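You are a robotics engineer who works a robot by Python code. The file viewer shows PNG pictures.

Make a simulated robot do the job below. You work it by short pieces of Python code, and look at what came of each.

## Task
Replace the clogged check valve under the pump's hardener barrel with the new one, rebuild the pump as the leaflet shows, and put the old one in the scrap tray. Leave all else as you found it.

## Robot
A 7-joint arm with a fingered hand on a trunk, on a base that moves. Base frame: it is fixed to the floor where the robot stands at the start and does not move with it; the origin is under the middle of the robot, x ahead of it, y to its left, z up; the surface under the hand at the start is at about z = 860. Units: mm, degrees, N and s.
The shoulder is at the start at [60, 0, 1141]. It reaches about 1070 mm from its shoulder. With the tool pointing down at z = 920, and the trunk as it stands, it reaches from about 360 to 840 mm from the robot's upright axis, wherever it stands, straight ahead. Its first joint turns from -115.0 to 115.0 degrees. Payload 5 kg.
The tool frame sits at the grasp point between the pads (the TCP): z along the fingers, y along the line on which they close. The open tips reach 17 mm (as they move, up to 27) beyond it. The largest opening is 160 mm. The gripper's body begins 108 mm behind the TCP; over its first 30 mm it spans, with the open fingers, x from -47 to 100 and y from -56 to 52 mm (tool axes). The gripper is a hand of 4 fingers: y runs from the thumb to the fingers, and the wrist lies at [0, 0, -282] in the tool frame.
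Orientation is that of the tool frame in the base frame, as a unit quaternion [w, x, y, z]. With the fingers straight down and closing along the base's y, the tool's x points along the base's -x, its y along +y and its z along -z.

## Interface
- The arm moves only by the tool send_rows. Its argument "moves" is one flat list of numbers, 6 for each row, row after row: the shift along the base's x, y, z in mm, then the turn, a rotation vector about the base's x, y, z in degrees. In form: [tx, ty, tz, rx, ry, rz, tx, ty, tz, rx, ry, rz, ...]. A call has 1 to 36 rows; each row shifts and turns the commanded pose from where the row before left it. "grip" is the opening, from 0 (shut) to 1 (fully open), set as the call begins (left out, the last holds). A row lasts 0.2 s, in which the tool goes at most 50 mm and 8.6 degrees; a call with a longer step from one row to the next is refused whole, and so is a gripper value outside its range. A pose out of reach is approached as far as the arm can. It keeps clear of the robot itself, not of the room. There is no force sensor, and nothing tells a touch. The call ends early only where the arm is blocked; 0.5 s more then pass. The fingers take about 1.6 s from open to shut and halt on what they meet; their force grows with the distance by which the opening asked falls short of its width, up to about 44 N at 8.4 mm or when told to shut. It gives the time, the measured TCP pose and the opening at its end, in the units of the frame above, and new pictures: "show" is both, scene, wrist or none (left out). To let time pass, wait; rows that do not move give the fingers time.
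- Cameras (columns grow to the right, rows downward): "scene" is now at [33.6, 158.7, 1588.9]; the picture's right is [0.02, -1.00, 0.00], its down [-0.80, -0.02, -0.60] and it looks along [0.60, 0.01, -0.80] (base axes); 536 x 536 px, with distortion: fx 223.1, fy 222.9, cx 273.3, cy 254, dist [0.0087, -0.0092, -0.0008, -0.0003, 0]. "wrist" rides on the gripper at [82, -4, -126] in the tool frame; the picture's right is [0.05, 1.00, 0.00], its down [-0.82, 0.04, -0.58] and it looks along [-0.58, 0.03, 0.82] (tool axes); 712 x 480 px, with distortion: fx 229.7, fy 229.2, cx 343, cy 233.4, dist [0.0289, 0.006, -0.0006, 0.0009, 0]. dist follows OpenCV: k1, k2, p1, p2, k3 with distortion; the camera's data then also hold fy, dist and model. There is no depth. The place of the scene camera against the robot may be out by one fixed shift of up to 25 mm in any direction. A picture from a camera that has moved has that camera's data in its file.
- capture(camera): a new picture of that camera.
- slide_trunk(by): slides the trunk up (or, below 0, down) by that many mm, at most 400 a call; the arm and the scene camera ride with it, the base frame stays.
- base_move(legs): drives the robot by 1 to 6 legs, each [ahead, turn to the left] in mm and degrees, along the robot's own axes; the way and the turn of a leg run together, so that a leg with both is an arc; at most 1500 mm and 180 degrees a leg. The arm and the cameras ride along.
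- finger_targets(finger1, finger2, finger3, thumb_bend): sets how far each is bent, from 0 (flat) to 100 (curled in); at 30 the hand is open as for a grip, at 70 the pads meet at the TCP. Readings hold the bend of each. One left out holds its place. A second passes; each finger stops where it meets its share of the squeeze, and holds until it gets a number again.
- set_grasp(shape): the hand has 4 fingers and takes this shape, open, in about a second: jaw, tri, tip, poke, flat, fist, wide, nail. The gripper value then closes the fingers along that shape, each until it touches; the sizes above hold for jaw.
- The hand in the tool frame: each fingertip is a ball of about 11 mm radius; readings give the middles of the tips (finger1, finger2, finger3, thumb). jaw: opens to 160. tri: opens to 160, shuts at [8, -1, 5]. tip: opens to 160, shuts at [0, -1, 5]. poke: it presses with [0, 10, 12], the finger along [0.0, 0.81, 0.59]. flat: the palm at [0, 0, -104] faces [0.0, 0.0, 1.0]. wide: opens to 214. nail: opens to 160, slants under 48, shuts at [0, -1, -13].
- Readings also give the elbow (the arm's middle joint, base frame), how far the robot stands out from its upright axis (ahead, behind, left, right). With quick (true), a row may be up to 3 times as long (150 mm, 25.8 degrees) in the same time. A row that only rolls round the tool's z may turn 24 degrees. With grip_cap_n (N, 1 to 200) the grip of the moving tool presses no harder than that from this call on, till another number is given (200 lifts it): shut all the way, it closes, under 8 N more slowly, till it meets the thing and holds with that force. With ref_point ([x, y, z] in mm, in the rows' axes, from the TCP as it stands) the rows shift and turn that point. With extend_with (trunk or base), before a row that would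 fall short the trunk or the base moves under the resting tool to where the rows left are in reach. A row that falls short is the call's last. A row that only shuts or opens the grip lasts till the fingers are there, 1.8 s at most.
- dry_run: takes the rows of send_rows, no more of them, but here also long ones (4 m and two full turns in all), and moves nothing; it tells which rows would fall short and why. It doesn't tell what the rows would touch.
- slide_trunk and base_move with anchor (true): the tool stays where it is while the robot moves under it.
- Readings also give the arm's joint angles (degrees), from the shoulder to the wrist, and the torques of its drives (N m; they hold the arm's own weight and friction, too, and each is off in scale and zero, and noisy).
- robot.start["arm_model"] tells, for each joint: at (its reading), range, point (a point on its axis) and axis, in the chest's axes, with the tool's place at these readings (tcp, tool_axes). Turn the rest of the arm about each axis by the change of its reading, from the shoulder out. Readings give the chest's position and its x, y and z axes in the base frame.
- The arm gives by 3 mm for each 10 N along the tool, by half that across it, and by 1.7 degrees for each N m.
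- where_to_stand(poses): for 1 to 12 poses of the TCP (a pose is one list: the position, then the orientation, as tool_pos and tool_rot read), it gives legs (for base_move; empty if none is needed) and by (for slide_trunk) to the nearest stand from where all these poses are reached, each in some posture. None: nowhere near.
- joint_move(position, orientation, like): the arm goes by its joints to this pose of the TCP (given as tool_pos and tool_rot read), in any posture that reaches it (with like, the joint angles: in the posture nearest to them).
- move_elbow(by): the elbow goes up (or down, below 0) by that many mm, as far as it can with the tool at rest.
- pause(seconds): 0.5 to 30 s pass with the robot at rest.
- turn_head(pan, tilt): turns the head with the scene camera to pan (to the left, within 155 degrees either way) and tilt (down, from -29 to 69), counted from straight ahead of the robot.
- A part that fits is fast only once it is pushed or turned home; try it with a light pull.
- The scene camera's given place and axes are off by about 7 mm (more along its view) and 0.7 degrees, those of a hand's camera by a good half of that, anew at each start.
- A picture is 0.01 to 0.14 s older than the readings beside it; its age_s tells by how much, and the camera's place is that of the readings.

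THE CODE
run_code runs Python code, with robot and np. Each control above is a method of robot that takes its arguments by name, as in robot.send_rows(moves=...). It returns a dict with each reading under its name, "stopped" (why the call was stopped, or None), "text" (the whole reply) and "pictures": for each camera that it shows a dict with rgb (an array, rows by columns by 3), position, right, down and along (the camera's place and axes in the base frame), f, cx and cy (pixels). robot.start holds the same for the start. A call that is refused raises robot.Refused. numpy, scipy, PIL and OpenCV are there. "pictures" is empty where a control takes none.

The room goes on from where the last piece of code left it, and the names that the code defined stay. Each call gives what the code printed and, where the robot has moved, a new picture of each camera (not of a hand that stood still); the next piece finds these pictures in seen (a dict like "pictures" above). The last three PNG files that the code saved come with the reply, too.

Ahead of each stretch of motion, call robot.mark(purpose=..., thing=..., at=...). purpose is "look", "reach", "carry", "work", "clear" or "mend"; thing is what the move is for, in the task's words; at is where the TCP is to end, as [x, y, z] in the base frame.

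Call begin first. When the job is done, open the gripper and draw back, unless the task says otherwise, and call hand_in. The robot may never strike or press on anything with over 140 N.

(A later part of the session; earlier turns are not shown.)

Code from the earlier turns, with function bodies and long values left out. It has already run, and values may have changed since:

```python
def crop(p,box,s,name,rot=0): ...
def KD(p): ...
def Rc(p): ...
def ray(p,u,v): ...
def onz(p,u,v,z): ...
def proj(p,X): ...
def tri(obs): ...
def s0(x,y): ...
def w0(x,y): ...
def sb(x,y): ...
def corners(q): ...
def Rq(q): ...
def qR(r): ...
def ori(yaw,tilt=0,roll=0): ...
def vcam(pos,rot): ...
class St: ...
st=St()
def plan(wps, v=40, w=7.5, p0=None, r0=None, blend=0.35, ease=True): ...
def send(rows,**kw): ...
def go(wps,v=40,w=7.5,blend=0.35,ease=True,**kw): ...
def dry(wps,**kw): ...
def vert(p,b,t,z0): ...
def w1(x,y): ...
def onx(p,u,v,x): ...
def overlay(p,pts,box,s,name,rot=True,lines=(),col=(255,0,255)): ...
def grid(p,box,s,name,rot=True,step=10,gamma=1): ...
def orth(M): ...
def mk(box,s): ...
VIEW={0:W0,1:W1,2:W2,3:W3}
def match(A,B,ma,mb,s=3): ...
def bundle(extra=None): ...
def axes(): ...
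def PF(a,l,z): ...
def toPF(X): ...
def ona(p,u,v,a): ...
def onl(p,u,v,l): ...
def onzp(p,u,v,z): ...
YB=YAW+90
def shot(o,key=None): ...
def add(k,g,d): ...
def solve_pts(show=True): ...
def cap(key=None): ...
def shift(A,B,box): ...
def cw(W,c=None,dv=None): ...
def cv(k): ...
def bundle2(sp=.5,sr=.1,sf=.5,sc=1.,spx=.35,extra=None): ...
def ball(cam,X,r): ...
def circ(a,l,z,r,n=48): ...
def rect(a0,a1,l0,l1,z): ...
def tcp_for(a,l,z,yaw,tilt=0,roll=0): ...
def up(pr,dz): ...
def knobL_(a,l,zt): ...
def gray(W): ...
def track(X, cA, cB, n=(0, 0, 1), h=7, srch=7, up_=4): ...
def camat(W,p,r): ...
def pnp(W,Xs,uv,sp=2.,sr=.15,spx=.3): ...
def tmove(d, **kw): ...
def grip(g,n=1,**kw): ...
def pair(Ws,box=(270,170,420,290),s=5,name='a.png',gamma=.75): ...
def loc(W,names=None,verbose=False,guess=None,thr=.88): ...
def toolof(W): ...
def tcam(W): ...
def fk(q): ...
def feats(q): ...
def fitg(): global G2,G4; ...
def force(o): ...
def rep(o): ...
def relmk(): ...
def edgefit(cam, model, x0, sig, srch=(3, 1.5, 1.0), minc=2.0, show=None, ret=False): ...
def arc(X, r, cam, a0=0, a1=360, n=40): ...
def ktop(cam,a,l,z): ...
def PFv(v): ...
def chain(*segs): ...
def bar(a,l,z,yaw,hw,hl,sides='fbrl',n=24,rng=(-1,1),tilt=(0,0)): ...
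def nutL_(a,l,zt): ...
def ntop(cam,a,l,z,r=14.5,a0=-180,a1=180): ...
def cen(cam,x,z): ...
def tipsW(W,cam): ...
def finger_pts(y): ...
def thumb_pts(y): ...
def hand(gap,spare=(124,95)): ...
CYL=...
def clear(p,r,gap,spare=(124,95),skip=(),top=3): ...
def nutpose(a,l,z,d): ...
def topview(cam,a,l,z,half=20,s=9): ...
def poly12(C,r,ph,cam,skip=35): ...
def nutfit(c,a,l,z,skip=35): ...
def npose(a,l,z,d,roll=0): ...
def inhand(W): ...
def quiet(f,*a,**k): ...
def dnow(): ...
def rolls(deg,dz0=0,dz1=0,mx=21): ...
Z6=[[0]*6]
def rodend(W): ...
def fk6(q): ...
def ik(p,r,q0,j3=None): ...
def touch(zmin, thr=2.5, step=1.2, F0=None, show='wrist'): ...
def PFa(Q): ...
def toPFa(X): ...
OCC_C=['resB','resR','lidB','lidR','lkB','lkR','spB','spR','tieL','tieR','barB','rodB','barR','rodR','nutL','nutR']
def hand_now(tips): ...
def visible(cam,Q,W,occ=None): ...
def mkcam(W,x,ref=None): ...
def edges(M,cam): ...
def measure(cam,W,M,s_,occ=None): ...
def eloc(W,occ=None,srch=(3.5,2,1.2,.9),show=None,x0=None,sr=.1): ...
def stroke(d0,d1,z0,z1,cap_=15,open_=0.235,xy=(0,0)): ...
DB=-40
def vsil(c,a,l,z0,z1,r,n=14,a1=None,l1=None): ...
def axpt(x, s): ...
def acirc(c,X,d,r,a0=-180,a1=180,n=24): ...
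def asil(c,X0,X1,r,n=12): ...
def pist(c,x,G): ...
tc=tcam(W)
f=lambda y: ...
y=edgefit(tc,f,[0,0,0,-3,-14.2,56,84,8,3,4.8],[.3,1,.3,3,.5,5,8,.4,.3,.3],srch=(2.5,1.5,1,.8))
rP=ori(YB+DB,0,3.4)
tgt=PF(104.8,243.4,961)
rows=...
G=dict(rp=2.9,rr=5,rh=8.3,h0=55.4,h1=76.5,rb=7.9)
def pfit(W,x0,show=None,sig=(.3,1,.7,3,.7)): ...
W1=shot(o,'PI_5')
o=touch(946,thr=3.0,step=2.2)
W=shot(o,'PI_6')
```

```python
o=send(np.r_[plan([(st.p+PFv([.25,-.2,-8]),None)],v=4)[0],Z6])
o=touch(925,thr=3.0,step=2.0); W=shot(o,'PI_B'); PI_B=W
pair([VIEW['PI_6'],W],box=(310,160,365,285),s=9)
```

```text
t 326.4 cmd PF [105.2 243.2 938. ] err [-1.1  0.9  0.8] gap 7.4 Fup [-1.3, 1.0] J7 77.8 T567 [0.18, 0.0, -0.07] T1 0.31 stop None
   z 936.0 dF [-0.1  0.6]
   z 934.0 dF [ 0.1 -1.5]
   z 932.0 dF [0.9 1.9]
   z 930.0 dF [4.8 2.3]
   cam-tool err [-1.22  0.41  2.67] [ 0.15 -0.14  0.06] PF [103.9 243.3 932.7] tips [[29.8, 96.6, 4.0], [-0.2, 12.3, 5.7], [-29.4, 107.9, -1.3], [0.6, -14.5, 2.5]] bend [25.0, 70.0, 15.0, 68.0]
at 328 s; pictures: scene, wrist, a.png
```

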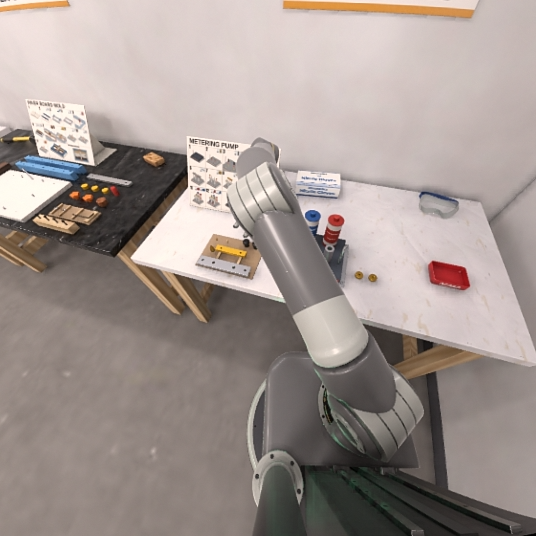

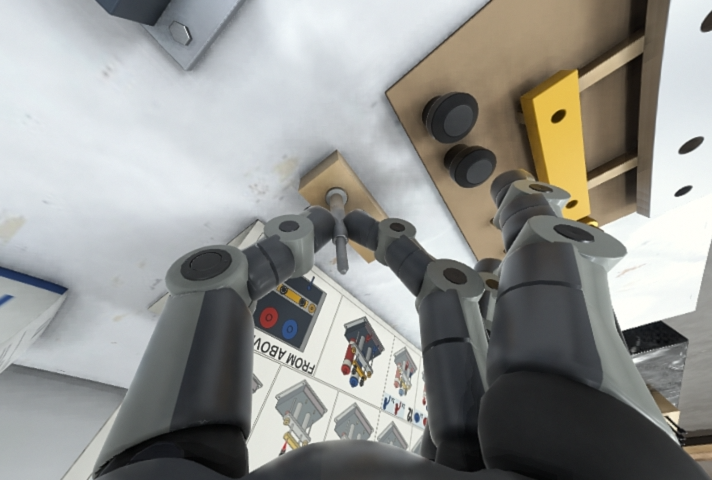

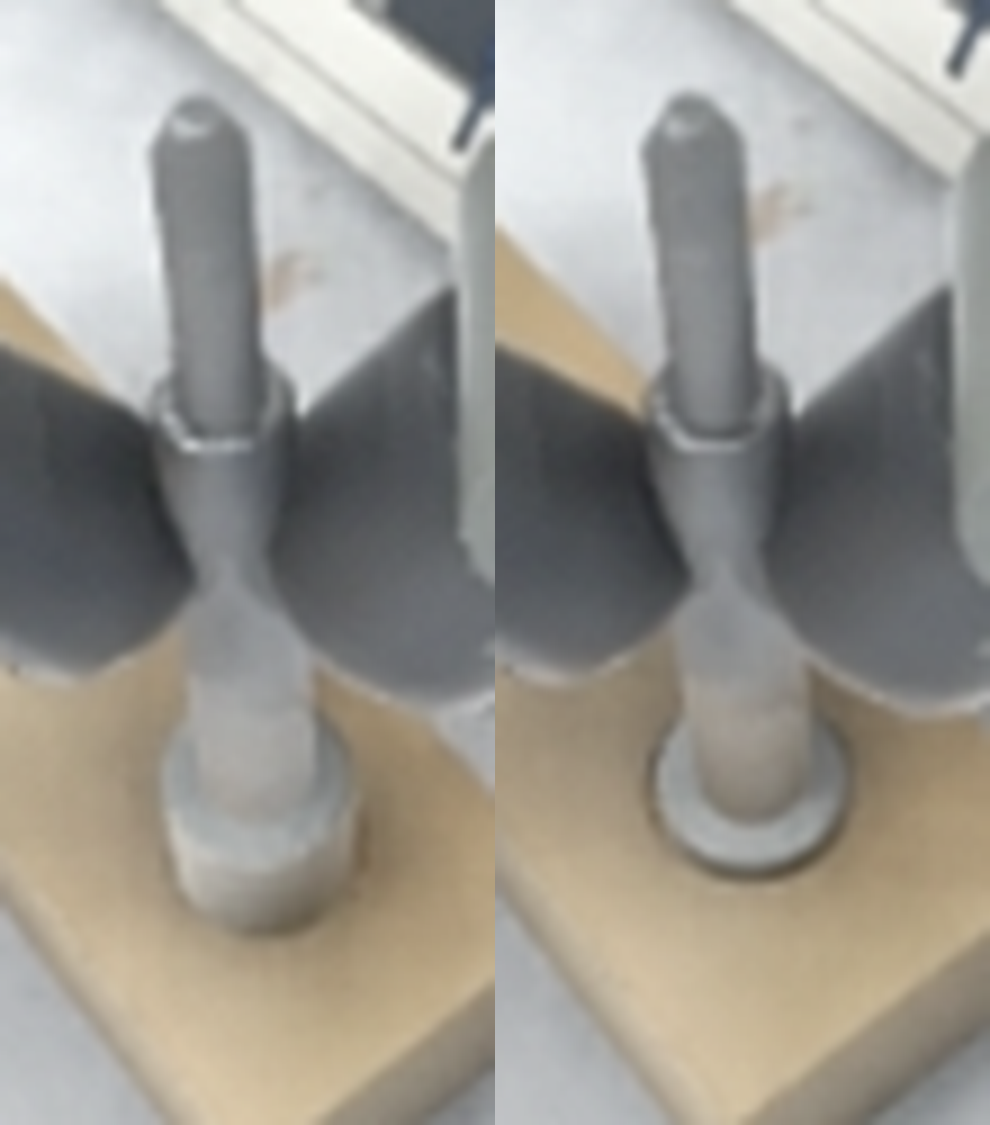

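```python
PIm=(st.p.copy(),st.r)
rB=ori(YB+DB,0,2.6)
for z in (1080,1050,1030,1010,990,966): print(z,clear(PF(0.2,-42.1,z),rB,48,skip=('barR',),top=3))
robot.mark(purpose='clear',thing='hardener piston',at=[float(x) for x in PF(105.2,243.2,995)])
o=send(np.r_[Z6,Z6,plan([(PF(105.2,243.2,985),None)],v=16)[0]],grip=0.17,show='wrist'); PI_C=shot(o,'PI_C')
CYL['pist']=(103.6,243.4,5,889,970)
robot.mark(purpose='reach',thing='hardener barrel',at=[float(x) for x in PF(2,-42,966)])
rows=chain(([(PF(100,235,1030),None),(PF(60,140,1095),None),(PF(2,-42,1095),rB),(PF(2,-41.8,1050),None),(PF(2,-41.8,1003),None)],dict(v=36)))
o=send(np.r_[rows,Z6],grip=0.3,show='wrist'); W=shot(o,'BA_0'); c=eloc(W)
xb=edgefit(c,lambda x:[arc(PF(x[0],x[1],978.5),x[2],c,-180,180,48)],[0.2,-42.05,16],[2,2,1],srch=(2.5,1.2,.8))
grid(W,(280,140,410,270),9,'a.png',gamma=.7); grid(PI_C,(280,140,410,270),8,'b.png')
```

```text
1080 [(46.6, 'rodB', 'f3_0'), (50.0, 'lidR', 'th_0'), (53.5, 'lkR', 'th_0')]
1050 [(30.6, 'lidR', 'th_0'), (35.1, 'resR', 'th_0'), (36.4, 'rodB', 'f3_0')]
1030 [(23.9, 'lidR', 'th_0'), (27.4, 'tieR', 'th_0'), (27.9, 'resR', 'th_0')]
1010 [(18.1, 'lidR', 'th_1'), (20.3, 'tieR', 'th_0'), (22.0, 'resR', 'th_1')]
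990 [(13.7, 'lidR', 'th_1'), (16.8, 'rodB', 'f3_2'), (17.2, 'resR', 'th_1')]
966 [(11.9, 'lidR', 'th_2'), (14.8, 'resR', 'th_1'), (15.1, 'rodB', 'f3_2')]
t 331.0 cmd PF [105.2 243.2 985. ] err [-2.6 -0.6  1.6] gap 26.4 Fup [0.3, 0.4] J7 81.2 T567 [0.32, -0.14, 0.02] T1 0.72 stop None
   cam-tool err [-1.82 -0.31  0.94] [ 0.09 -0.08  0.07] PF [103.5 242.4 985.9] tips [[29.1, 124.2, -15.1], [-0.6, 24.1, 5.9], [-29.8, 124.9, -15.1], [-0.7, -26.3, 3.4]] bend [1.0, 63.0, 1.0, 63.0]
t 334.3 cmd PF [   2.   -41.8 1003. ] err [-1.2 -0.1 -0.3] gap 47.0 Fup [-3.9, 1.9] J7 50.1 T567 [-0.03, -0.02, -0.03] T1 -0.18 stop None
   cam-tool err [-1.78  0.37  0.04] [ 0.31 -0.03  0.18] PF [   0.2  -41.9 1003. ] tips [[30.7, 124.8, -14.9], [0.0, 33.8, 5.3], [-29.8, 124.9, -15.1], [0.0, -37.0, 4.5]] bend [1.0, 58.0, 1.0, 58.0]
   eloc n=170 mad 0.07 tool PF [  -0.15  -43.05 1002.41] vis-cmd [-2.15 -1.25 -0.59] [0.19 0.07 0.24]
   edgefit [  0.06 -42.41  16.  ] n 48 / 48 mad 0.10
at 334 s; pictures: scene, wrist, a.png, b.png
```

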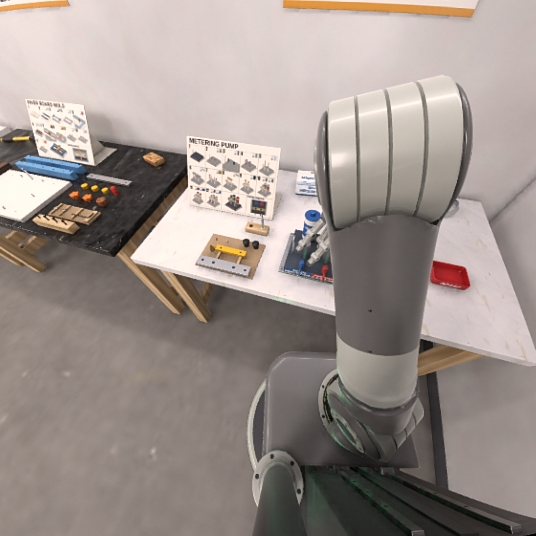

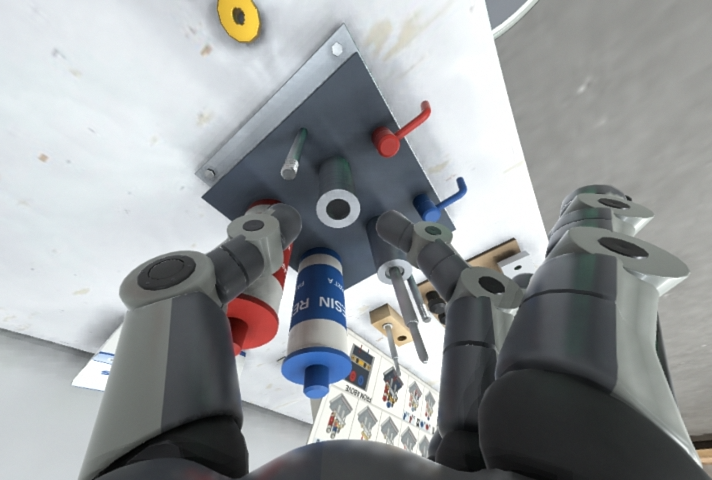

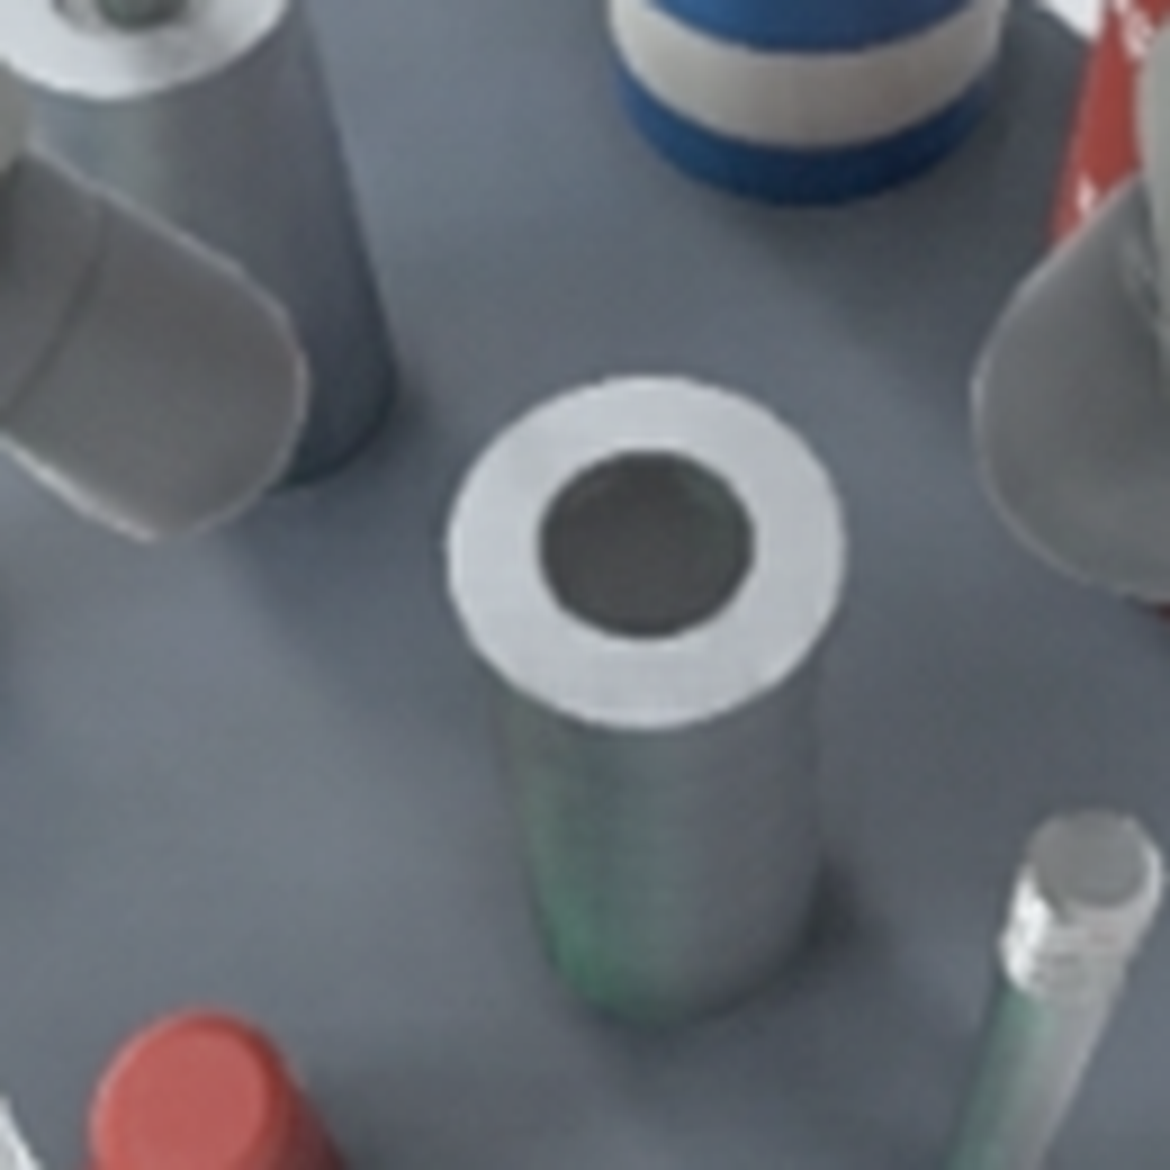

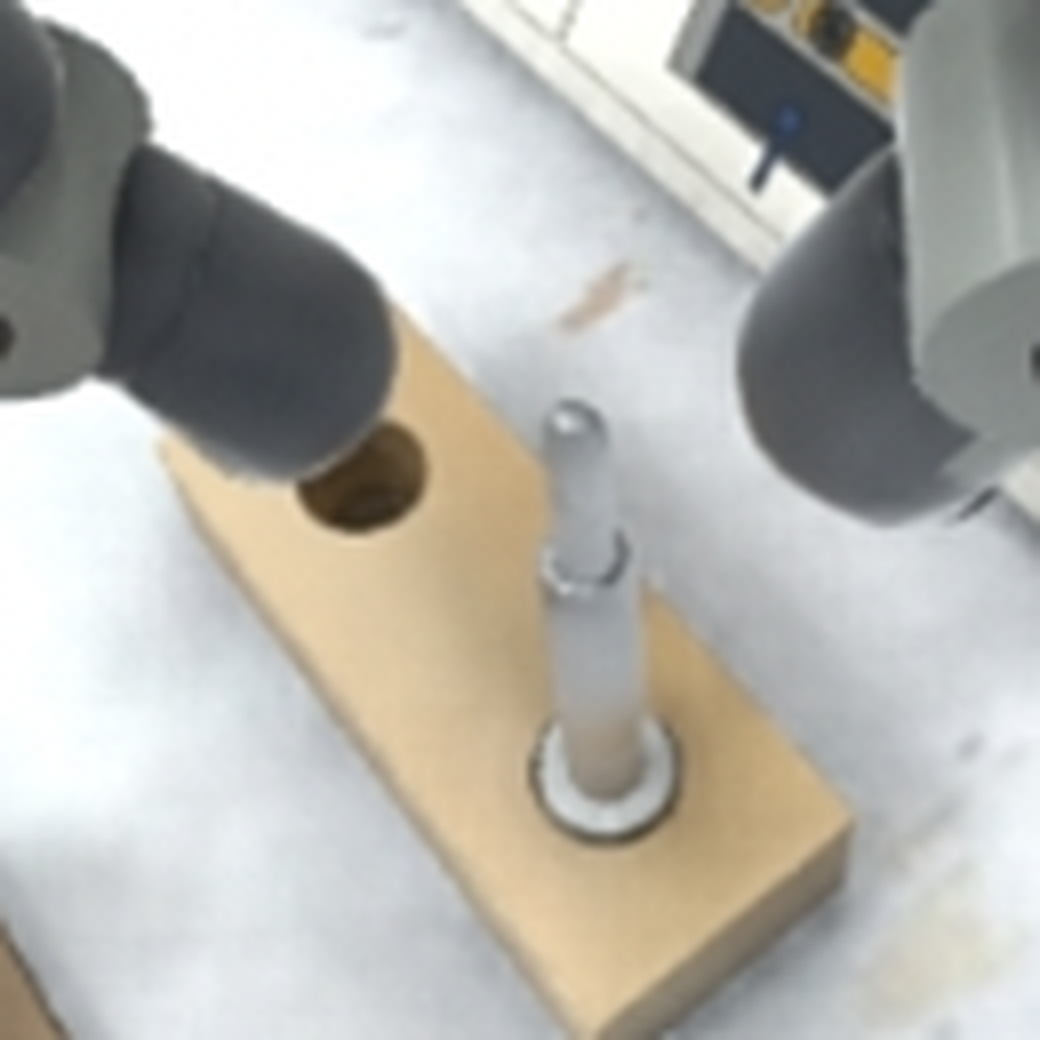

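```python
rows=plan([(PF(2.4,-41.3,966.5),None)],v=9)[0]
o=send(np.r_[rows,Z6],show='wrist'); W=shot(o,'BA_1'); c=eloc(W)
xb=edgefit(c,lambda x:[arc(PF(x[0],x[1],978.5),x[2],c,-180,180,48)],[0.2,-42.05,16],[2,2,1],srch=(2.5,1.2,.8))
d=c['tr'].inv().apply(PF(xb[0],xb[1],toPF(c['tp'])[2])-c['tp']); print('barrel axis in tool',d.round(2))
if np.hypot(d[0],d[1]-.3)<1.2:
    rows=np.array(Z6*3,float); rows[0,:3]=st.r.apply([d[0],d[1]-.3,0])
    o=send(rows,grip=0,grip_cap_n=20); o=send(Z6*2,show='wrist'); W=shot(o,'BA_A'); BA_A=W; BA=(st.p.copy(),st.r); c=eloc(W)
    xb=edgefit(c,lambda x:[arc(PF(x[0],x[1],978.5),x[2],c,-180,180,48)],[0.2,-42.05,16],[2,2,1],srch=(2.5,1.2,.8))
pair([VIEW['BA_1'],W],box=(295,150,385,270),s=8)
```

```text
t 335.7 cmd PF [  2.4 -41.3 966.5] err [-1.4  0.4 -0.4] gap 47.0 Fup [-4.4, 2.3] J7 45.4 T567 [-0.01, -0.03, -0.05] T1 0.28 stop None
   cam-tool err [-3.3  -0.76  0.26] [0.37 0.01 0.11] PF [ -0.6 -42.9 966.8] tips [[30.7, 124.8, -14.9], [0.0, 33.8, 5.3], [-29.8, 124.9, -15.1], [0.0, -37.0, 4.5]] bend [1.0, 58.0, 1.0, 58.0]
   eloc n=133 mad 0.13 tool PF [  0.84 -42.38 966.86] vis-cmd [-1.56 -1.08  0.36] [ 0.24 -0.    0.13]
   edgefit [  0.07 -42.48  15.96] n 48 / 48 mad 0.09
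barrel axis in tool [0.58 0.52 0.02]
t 337.8 cmd PF [  1.9 -41.6 966.5] err [-1.1  0.2  0.4] gap 26.3 Fup [-4.0, -0.4] J7 45.3 T567 [0.03, -0.17, 0.02] T1 0.13 stop None
t 338.4 cmd PF [  1.9 -41.6 966.5] err [-1.   0.2  0.4] gap 26.3 Fup [-3.8, -0.6] J7 45.3 T567 [0.04, -0.14, 0.02] T1 0.43 stop None
   cam-tool err [-0.96 -0.36  0.55] [ 0.26 -0.09  0.18] PF [  1.  -42.2 967.1] tips [[29.5, 98.2, 4.5], [0.3, 22.4, 6.1], [-30.2, 95.1, 4.5], [0.0, -25.3, 3.3]] bend [24.0, 64.0, 27.0, 63.0]
   eloc n=114 mad 0.11 tool PF [ -0.03 -42.35 965.78] vis-cmd [-1.89 -0.75 -0.73] [ 0.25 -0.02  0.17]
   edgefit [  0.19 -41.99  15.96] n 48 / 48 mad 0.10
at 338 s; pictures: scene, wrist, a.png
```

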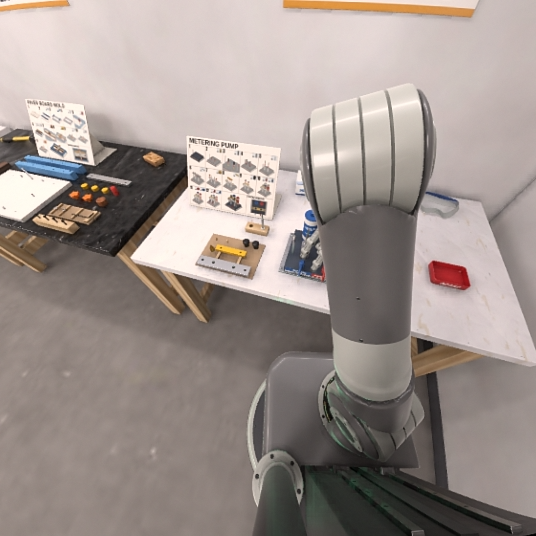

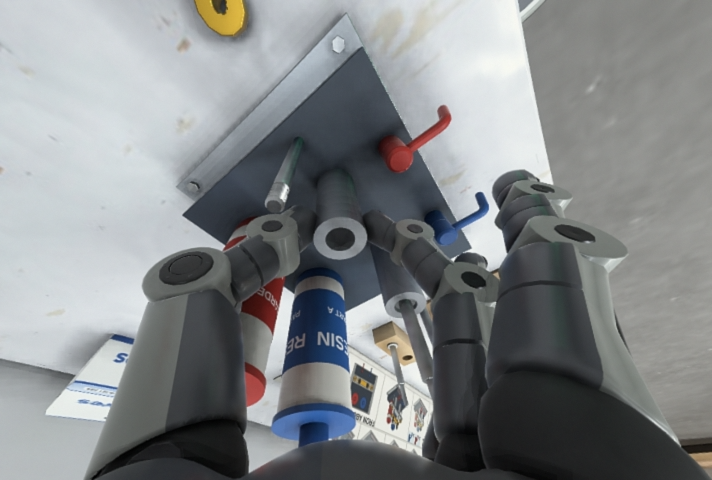

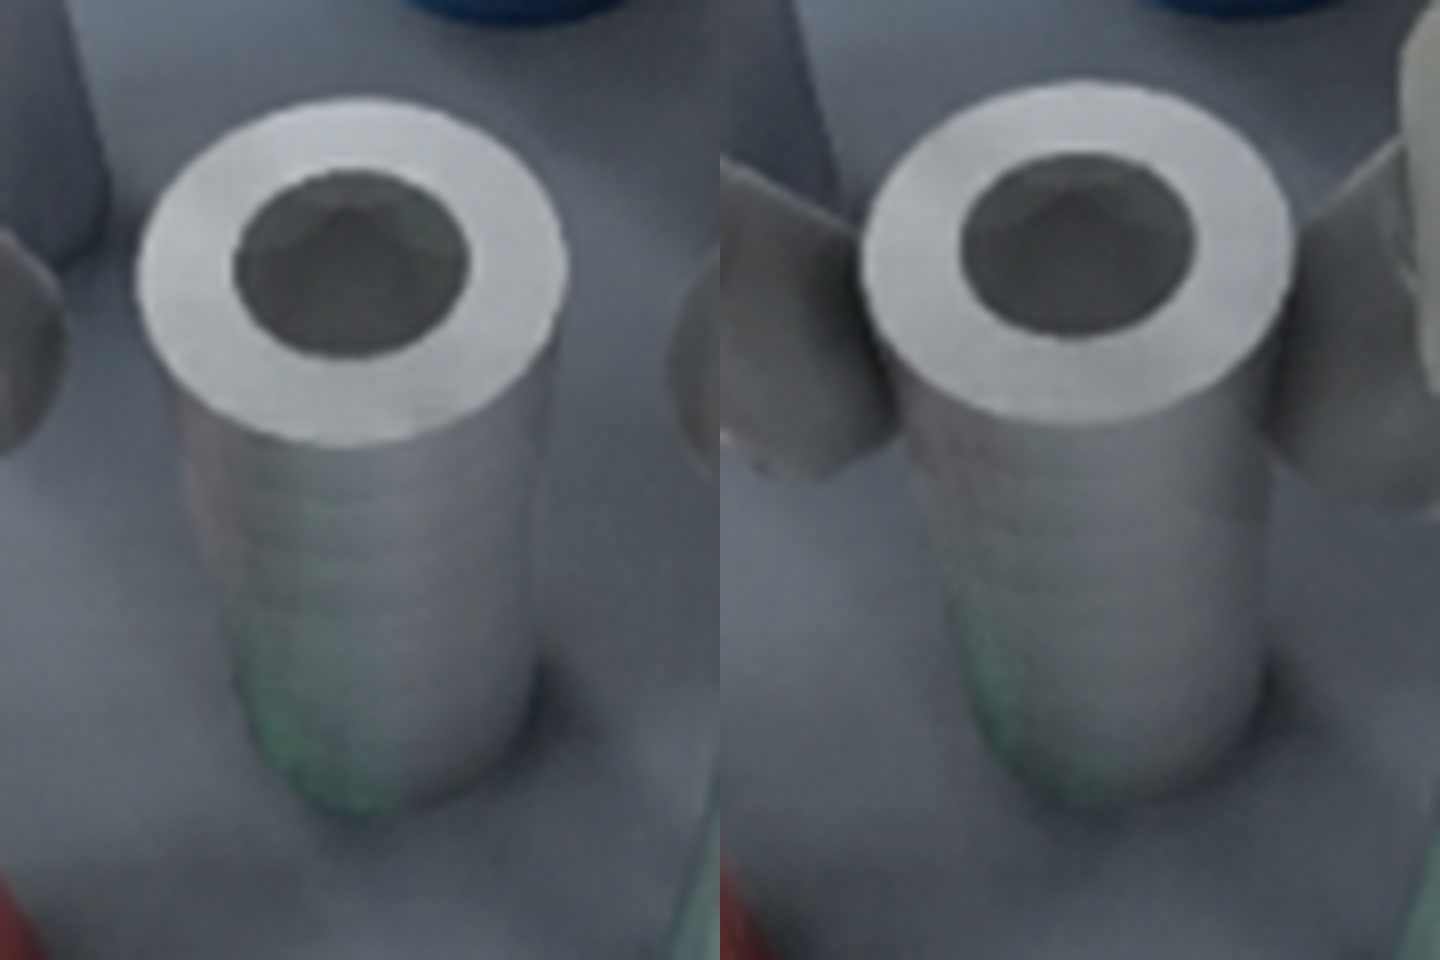

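```python
robot.mark(purpose='carry',thing='hardener barrel',at=[float(x) for x in PF(-55,235,945)])
p0=st.p.copy()
rows=plan([(p0+PFv([0,0,24]),None)],v=4)[0]
o=send(np.r_[rows,Z6],show='wrist'); W=shot(o,'BA_2'); c=eloc(W)
pair([BA_A,W],box=(295,145,385,270),s=8)
```

```text
t 340.1 cmd PF [  1.9 -41.6 990.5] err [-2.1  0.3  1. ] gap 26.3 Fup [-2.2, -1.0] J7 48.5 T567 [0.03, -0.19, 0.07] T1 0.11 stop None
   cam-tool err [-1.04 -0.98  1.25] [ 0.27 -0.08  0.14] PF [  1.1 -42.8 991.8] tips [[29.5, 98.2, 4.5], [0.3, 22.4, 6.1], [-30.2, 95.1, 4.5], [0.0, -25.3, 3.3]] bend [24.0, 64.0, 27.0, 63.0]
   eloc n=161 mad 0.07 tool PF [  0.23 -42.69 990.08] vis-cmd [-1.63 -1.09 -0.43] [ 0.26 -0.07  0.18]
at 340 s; pictures: scene, wrist, a.png
```

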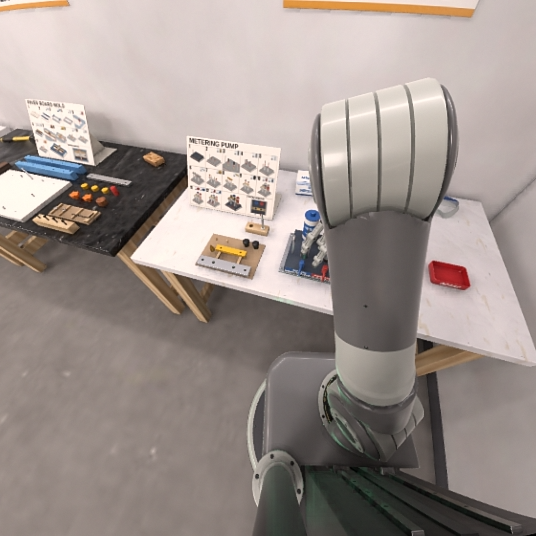

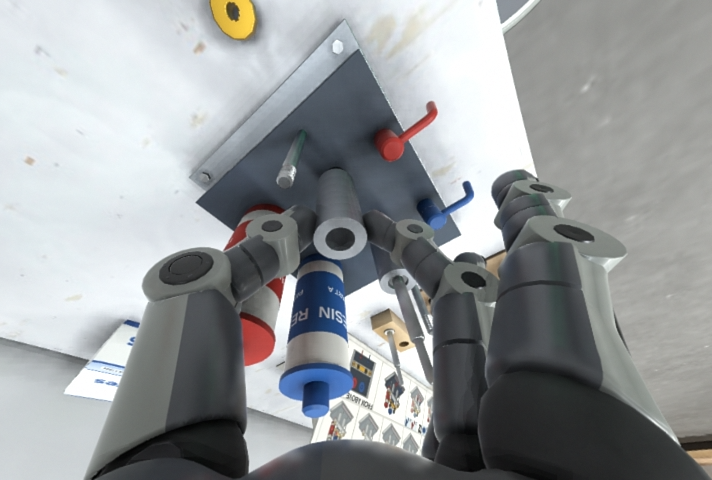

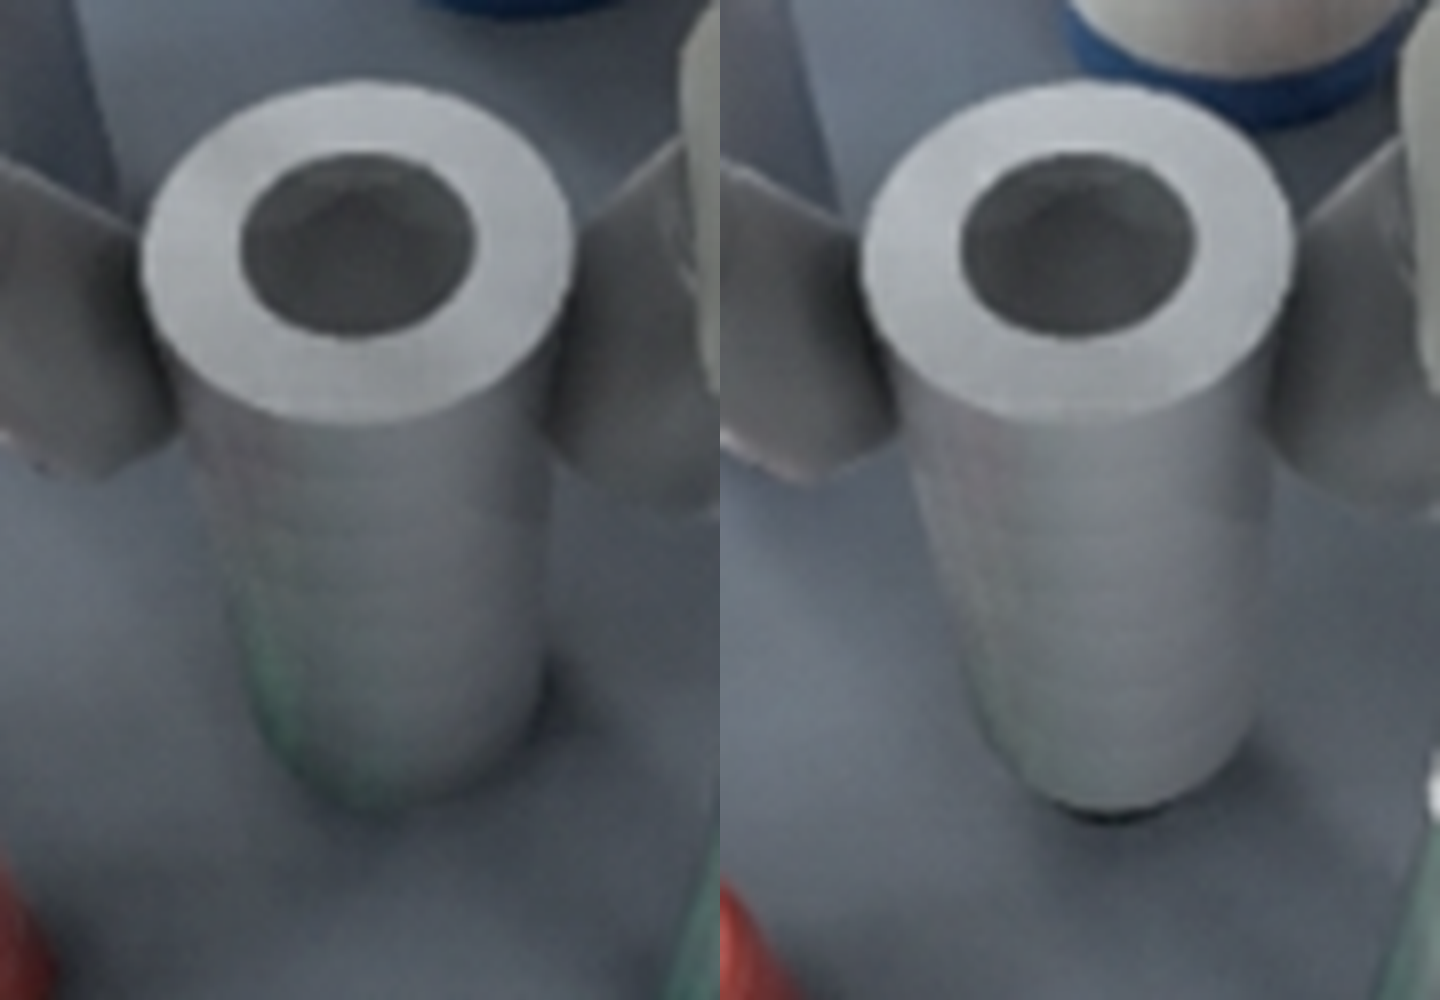

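```python
p0=st.p.copy()
rows=plan([(p0+PFv([0,0.3,75]),None)],v=8)[0]
o=send(np.r_[rows,Z6],show='wrist'); W=shot(o,'BA_3'); c=eloc(W); cBA3=c
grid(W,(300,125,380,215),13,'a.png',gamma=.7)
S=robot.capture(camera='scene')['pictures']['scene']; crop(S,(280,200,360,290),10,'b.png')
```

```text
t 342.6 cmd PF [   1.9  -41.3 1065.5] err [-1.1 -1.  -0.2] gap 26.3 Fup [-4.3, -0.3] J7 58.2 T567 [0.08, -0.17, 0.06] T1 -0.21 stop None
   cam-tool err [-2.08  0.29  0.84] [0.33 0.07 0.17] PF [  -0.2  -41.5 1066.4] tips [[30.2, 97.2, 3.8], [0.3, 22.4, 6.1], [-30.2, 95.1, 4.5], [0.0, -25.3, 3.3]] bend [24.0, 64.0, 27.0, 63.0]
   eloc n=168 mad 0.07 tool PF [   0.31  -42.15 1064.44] vis-cmd [-1.54 -0.85 -1.07] [ 0.22 -0.03  0.18]
at 343 s; pictures: scene, wrist, a.png, b.png
```

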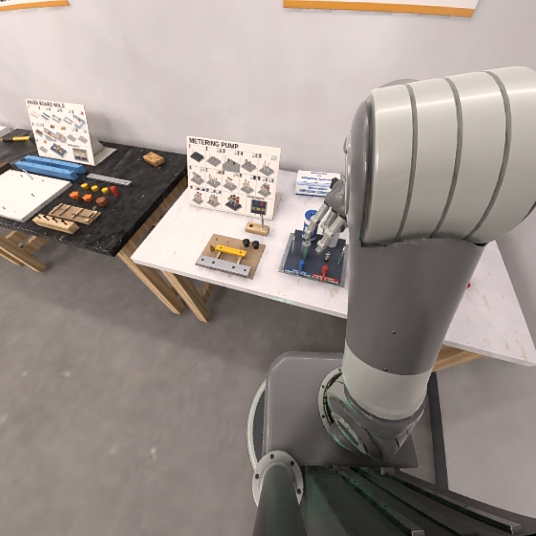

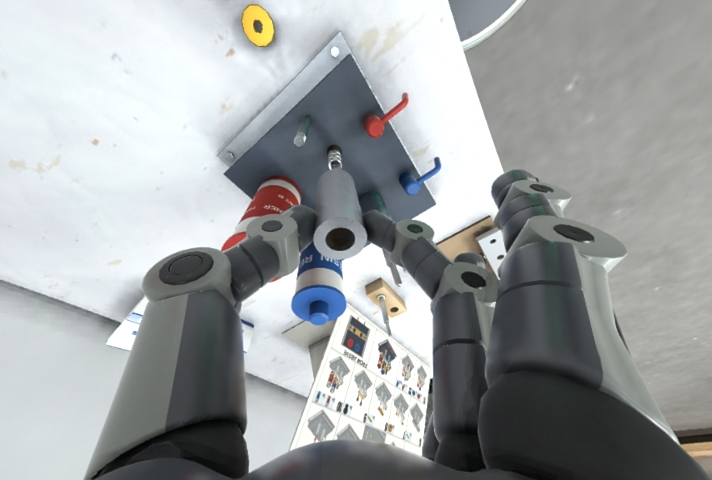

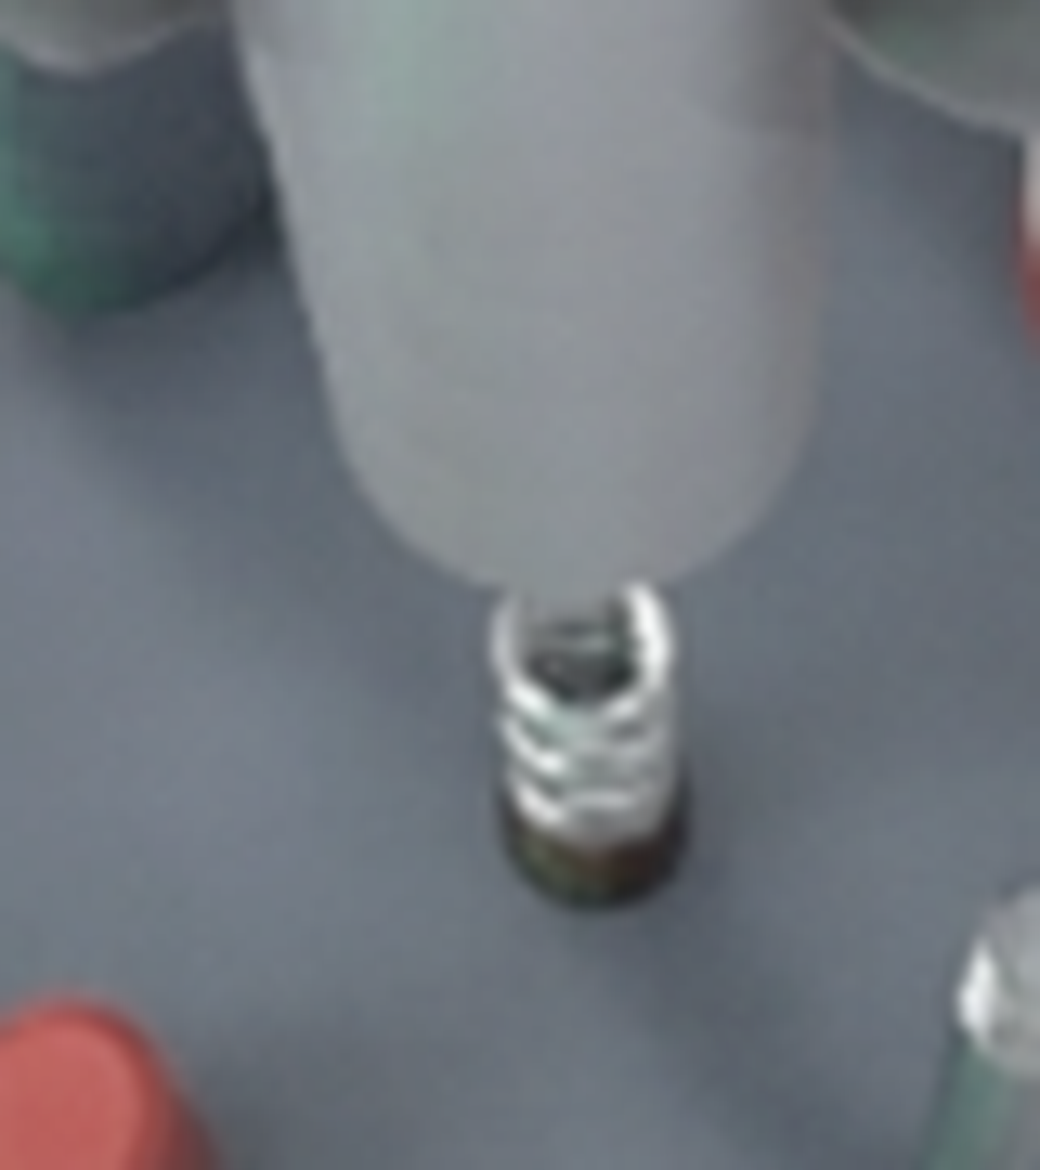

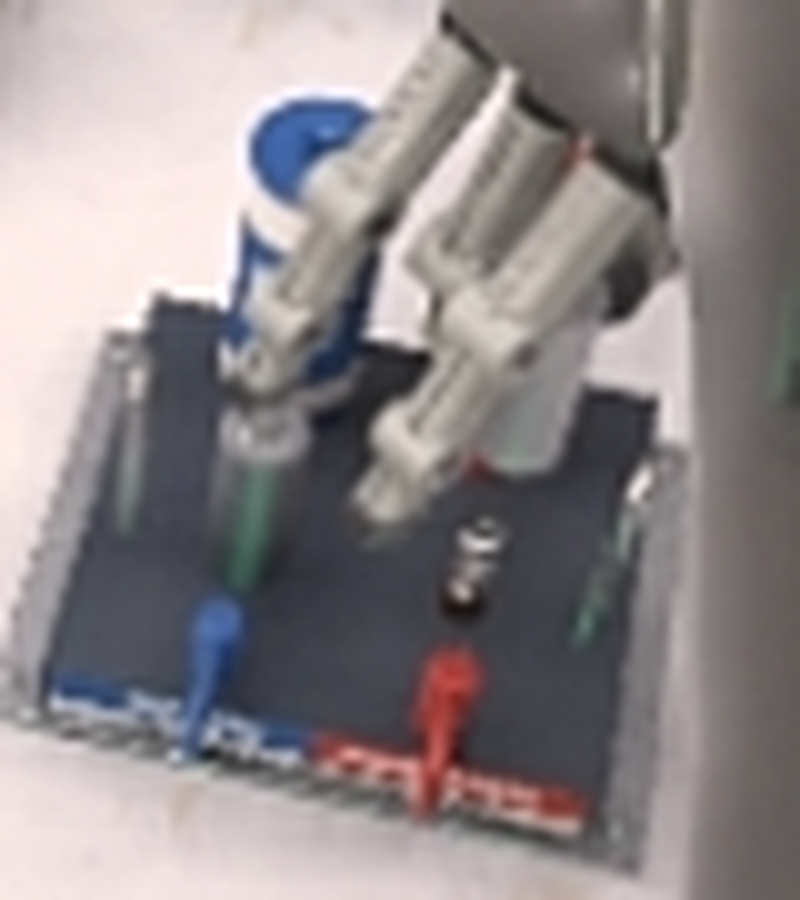

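```python
OCC_C.remove('barR'); CYL.pop('barR')
tgt=PF(-54,234,936.5)
rows=chain(([(PF(-55,-15,1072),None),(PF(-66,90,1052),None),(PF(-55,225,985),None),(tgt+[0,0,22],None),(tgt,None)],dict(v=28)))
print(robot.dry_run(moves=[round(float(x),3) for x in rows.ravel()])['text'],len(rows))
o=send(np.r_[rows,Z6],show='wrist'); W=shot(o,'BA_4')
o=touch(929,thr=3.0,step=1.5); W=shot(o,'BA_B'); BA_B=W
pair([BA_A,W],box=(295,145,385,270),s=8)
```

```text
every row is in reach
fingertips at the last pose, as now bent (base frame): [[456.0, 326.0, 937.0], [523.0, 283.0, 932.0], [506.0, 359.0, 937.0], [551.0, 244.0, 933.0]] 15
t 346.0 cmd PF [-54.  234.  936.5] err [-2.8  1.3 -1. ] gap 26.3 Fup [-3.0, 0.6] J7 77.2 T567 [0.21, 0.02, -0.02] T1 0.68 stop None
   cam-tool err [-3.39  0.54 -0.03] [0.17 0.29 0.16] PF [-57.4 233.7 936.5] tips [[30.2, 97.2, 3.8], [0.3, 22.4, 6.1], [-30.2, 95.1, 4.5], [0.0, -25.3, 3.3]] bend [24.0, 64.0, 27.0, 63.0]
   z 935.0 dF [ 0.9 -2.3]
   z 933.5 dF [ 0.1 -0.3]
   z 932.0 dF [-0.5 -0.1]
   z 930.5 dF [5.1 1.1]
   cam-tool err [-1.52 -0.36  0.85] [0.1  0.14 0.21] PF [-55.4 233.3 931.4] tips [[30.2, 97.2, 3.8], [0.3, 22.4, 6.1], [-30.2, 95.1, 4.5], [0.0, -25.3, 3.3]] bend [24.0, 64.0, 27.0, 63.0]
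at 348 s; pictures: scene, wrist, a.png
```

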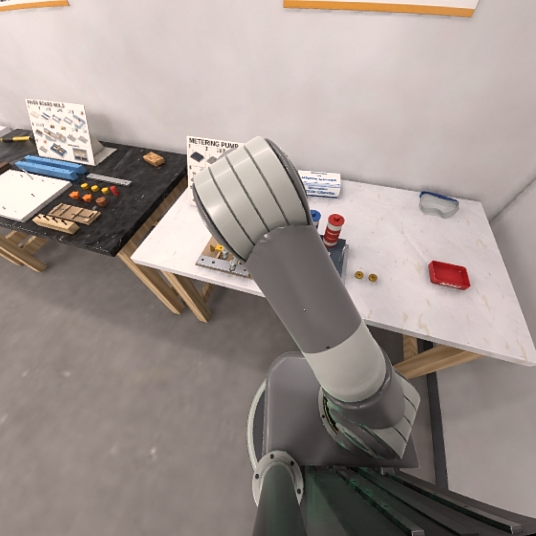

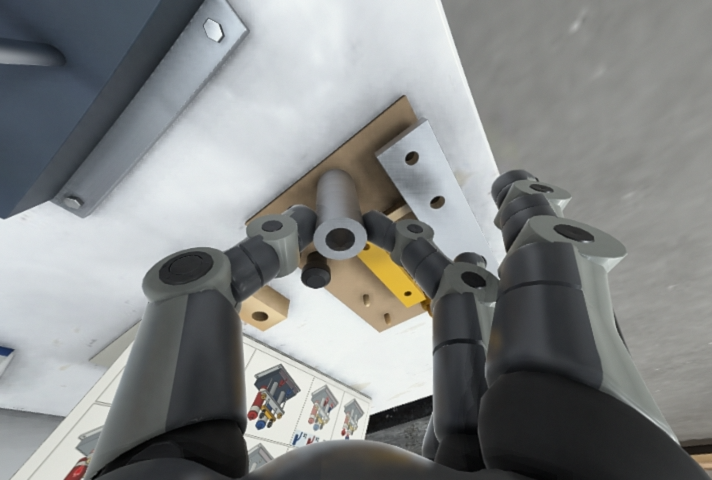

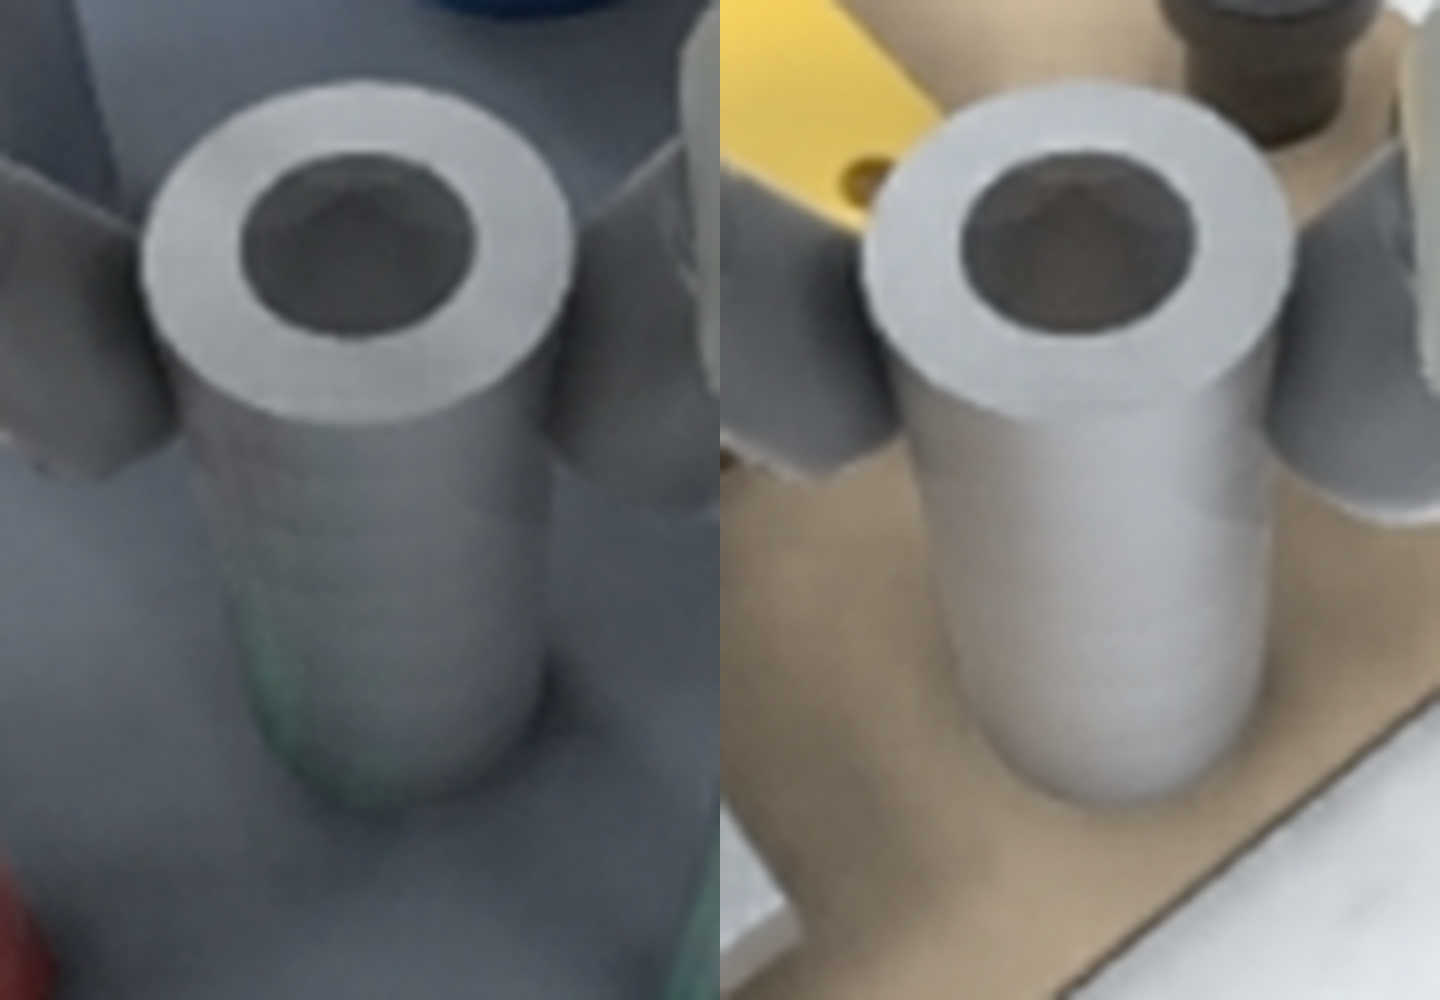

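```python
BAm=(st.p.copy(),st.r)
c=cBA3; m=grid(VIEW['BA_3'],(300,125,380,215),13,'a.png',gamma=.7)
overlay(c,[],(320,138,350,176),28,'a.png',lines=[circ(0.1,-42.2,902,8),circ(0.1,-42.2,914,8),circ(0.1,-42.2,955,6.5)])
for z in (945,918):
  for d in (-55,-50,-45,-40,-35,-30,30,35,40,45,50,55):
    print(z,d,[clear(PF(0.1,-42.3,z),ori(YB+d,0,4),g,top=2) for g in (12,30)])
W=VIEW['PL_B']; grid(W,(235,280,285,335),18,'b.png',gamma=.7)
```

```text
945 -55 [[(-3.5, 'barB', 'f3_1'), (-0.9, 'rodB', 'f3_1')], [(-3.5, 'barB', 'f3_1'), (-0.9, 'rodB', 'f3_1')]]
945 -50 [[(3.3, 'barB', 'f3_1'), (4.8, 'rodB', 'f3_2')], [(3.3, 'barB', 'f3_1'), (4.8, 'rodB', 'f3_2')]]
945 -45 [[(6.6, 'spB', 'f3_0'), (10.0, 'barB', 'f3_1')], [(6.6, 'spB', 'f3_0'), (10.0, 'barB', 'f3_1')]]
945 -40 [[(6.6, 'spB', 'f3_0'), (10.6, 'nozB', 'f3_0')], [(6.6, 'spB', 'f3_0'), (10.6, 'nozB', 'f3_0')]]
945 -35 [[(6.6, 'spB', 'f3_0'), (9.4, 'lidR', 'th_2')], [(6.6, 'spB', 'f3_0'), (8.6, 'lidR', 'th_2')]]
945 -30 [[(5.3, 'lidR', 'th_2'), (5.4, 'resR', 'th_1')], [(4.0, 'resR', 'th_1'), (4.2, 'lidR', 'th_2')]]
945 30 [[(5.0, 'lidR', 'th_2'), (5.0, 'resR', 'th_1')], [(3.6, 'resR', 'th_1'), (3.9, 'lidR', 'th_2')]]
945 35 [[(9.1, 'lidR', 'th_2'), (10.0, 'resR', 'th_1')], [(8.2, 'lidR', 'th_2'), (9.1, 'resR', 'th_1')]]
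945 40 [[(13.5, 'lidR', 'th_2'), (14.2, 'tieR', 'f1_2')], [(12.8, 'lidR', 'th_2'), (14.2, 'tieR', 'f1_2')]]
945 45 [[(11.9, 'tieR', 'f1_2'), (17.9, 'lidR', 'th_2')], [(11.9, 'tieR', 'f1_2'), (15.7, 'resB', 'th_1')]]
945 50 [[(10.2, 'tieR', 'f1_2'), (20.9, 'resB', 'th_1')], [(10.2, 'tieR', 'f1_2'), (16.5, 'resB', 'th_1')]]
945 55 [[(8.1, 'tieR', 'f2_2'), (17.1, 'lkR', 'cam')], [(8.9, 'tieR', 'f1_2'), (17.1, 'lkR', 'cam')]]
918 -55 [[(-11.7, 'barB', 'f3_1'), (-0.9, 'rodB', 'f3_1')], [(-11.7, 'barB', 'f3_1'), (-0.9, 'rodB', 'f3_1')]]
918 -50 [[(-5.2, 'barB', 'f3_1'), (-2.0, 'spB', 'f3_0')], [(-5.2, 'barB', 'f3_1'), (-2.0, 'spB', 'f3_0')]]
918 -45 [[(-10.7, 'spB', 'f3_0'), (-2.3, 'nozB', 'f3_0')], [(-10.7, 'spB', 'f3_0'), (-2.3, 'nozB', 'f3_0')]]
918 -40 [[(-19.3, 'spB', 'f3_0'), (-9.9, 'nozB', 'f3_0')], [(-19.3, 'spB', 'f3_0'), (-9.9, 'nozB', 'f3_0')]]
918 -35 [[(-12.0, 'spB', 'f3_0'), (-9.1, 'nozB', 'f3_0')], [(-12.0, 'spB', 'f3_0'), (-9.1, 'nozB', 'f3_0')]]
918 -30 [[(-3.9, 'spB', 'f3_0'), (-3.5, 'nozB', 'f3_0')], [(-3.9, 'spB', 'f3_0'), (-3.5, 'nozB', 'f3_0')]]
918 30 [[(2.7, 'tieR', 'f1_2'), (3.8, 'body', 'th_0')], [(2.7, 'tieR', 'f1_2'), (3.2, 'body', 'th_0')]]
918 35 [[(-0.7, 'tieR', 'f1_2'), (3.8, 'body', 'th_0')], [(-0.7, 'tieR', 'f1_2'), (3.2, 'body', 'th_0')]]
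918 40 [[(-3.9, 'tieR', 'f1_2'), (3.8, 'body', 'th_0')], [(-3.9, 'tieR', 'f1_2'), (3.2, 'body', 'th_0')]]
918 45 [[(-6.3, 'tieR', 'f1_2'), (3.8, 'body', 'th_0')], [(-6.3, 'tieR', 'f1_2'), (3.2, 'body', 'th_0')]]
918 50 [[(-7.6, 'tieR', 'f1_2'), (1.7, 'lidR', 'cam')], [(-7.6, 'tieR', 'f1_2'), (1.7, 'lidR', 'cam')]]
918 55 [[(-7.7, 'tieR', 'f1_2'), (-4.0, 'lidR', 'cam')], [(-7.7, 'tieR', 'f1_2'), (-4.0, 'lidR', 'cam')]]
at 348 s; pictures: a.png, b.png
```

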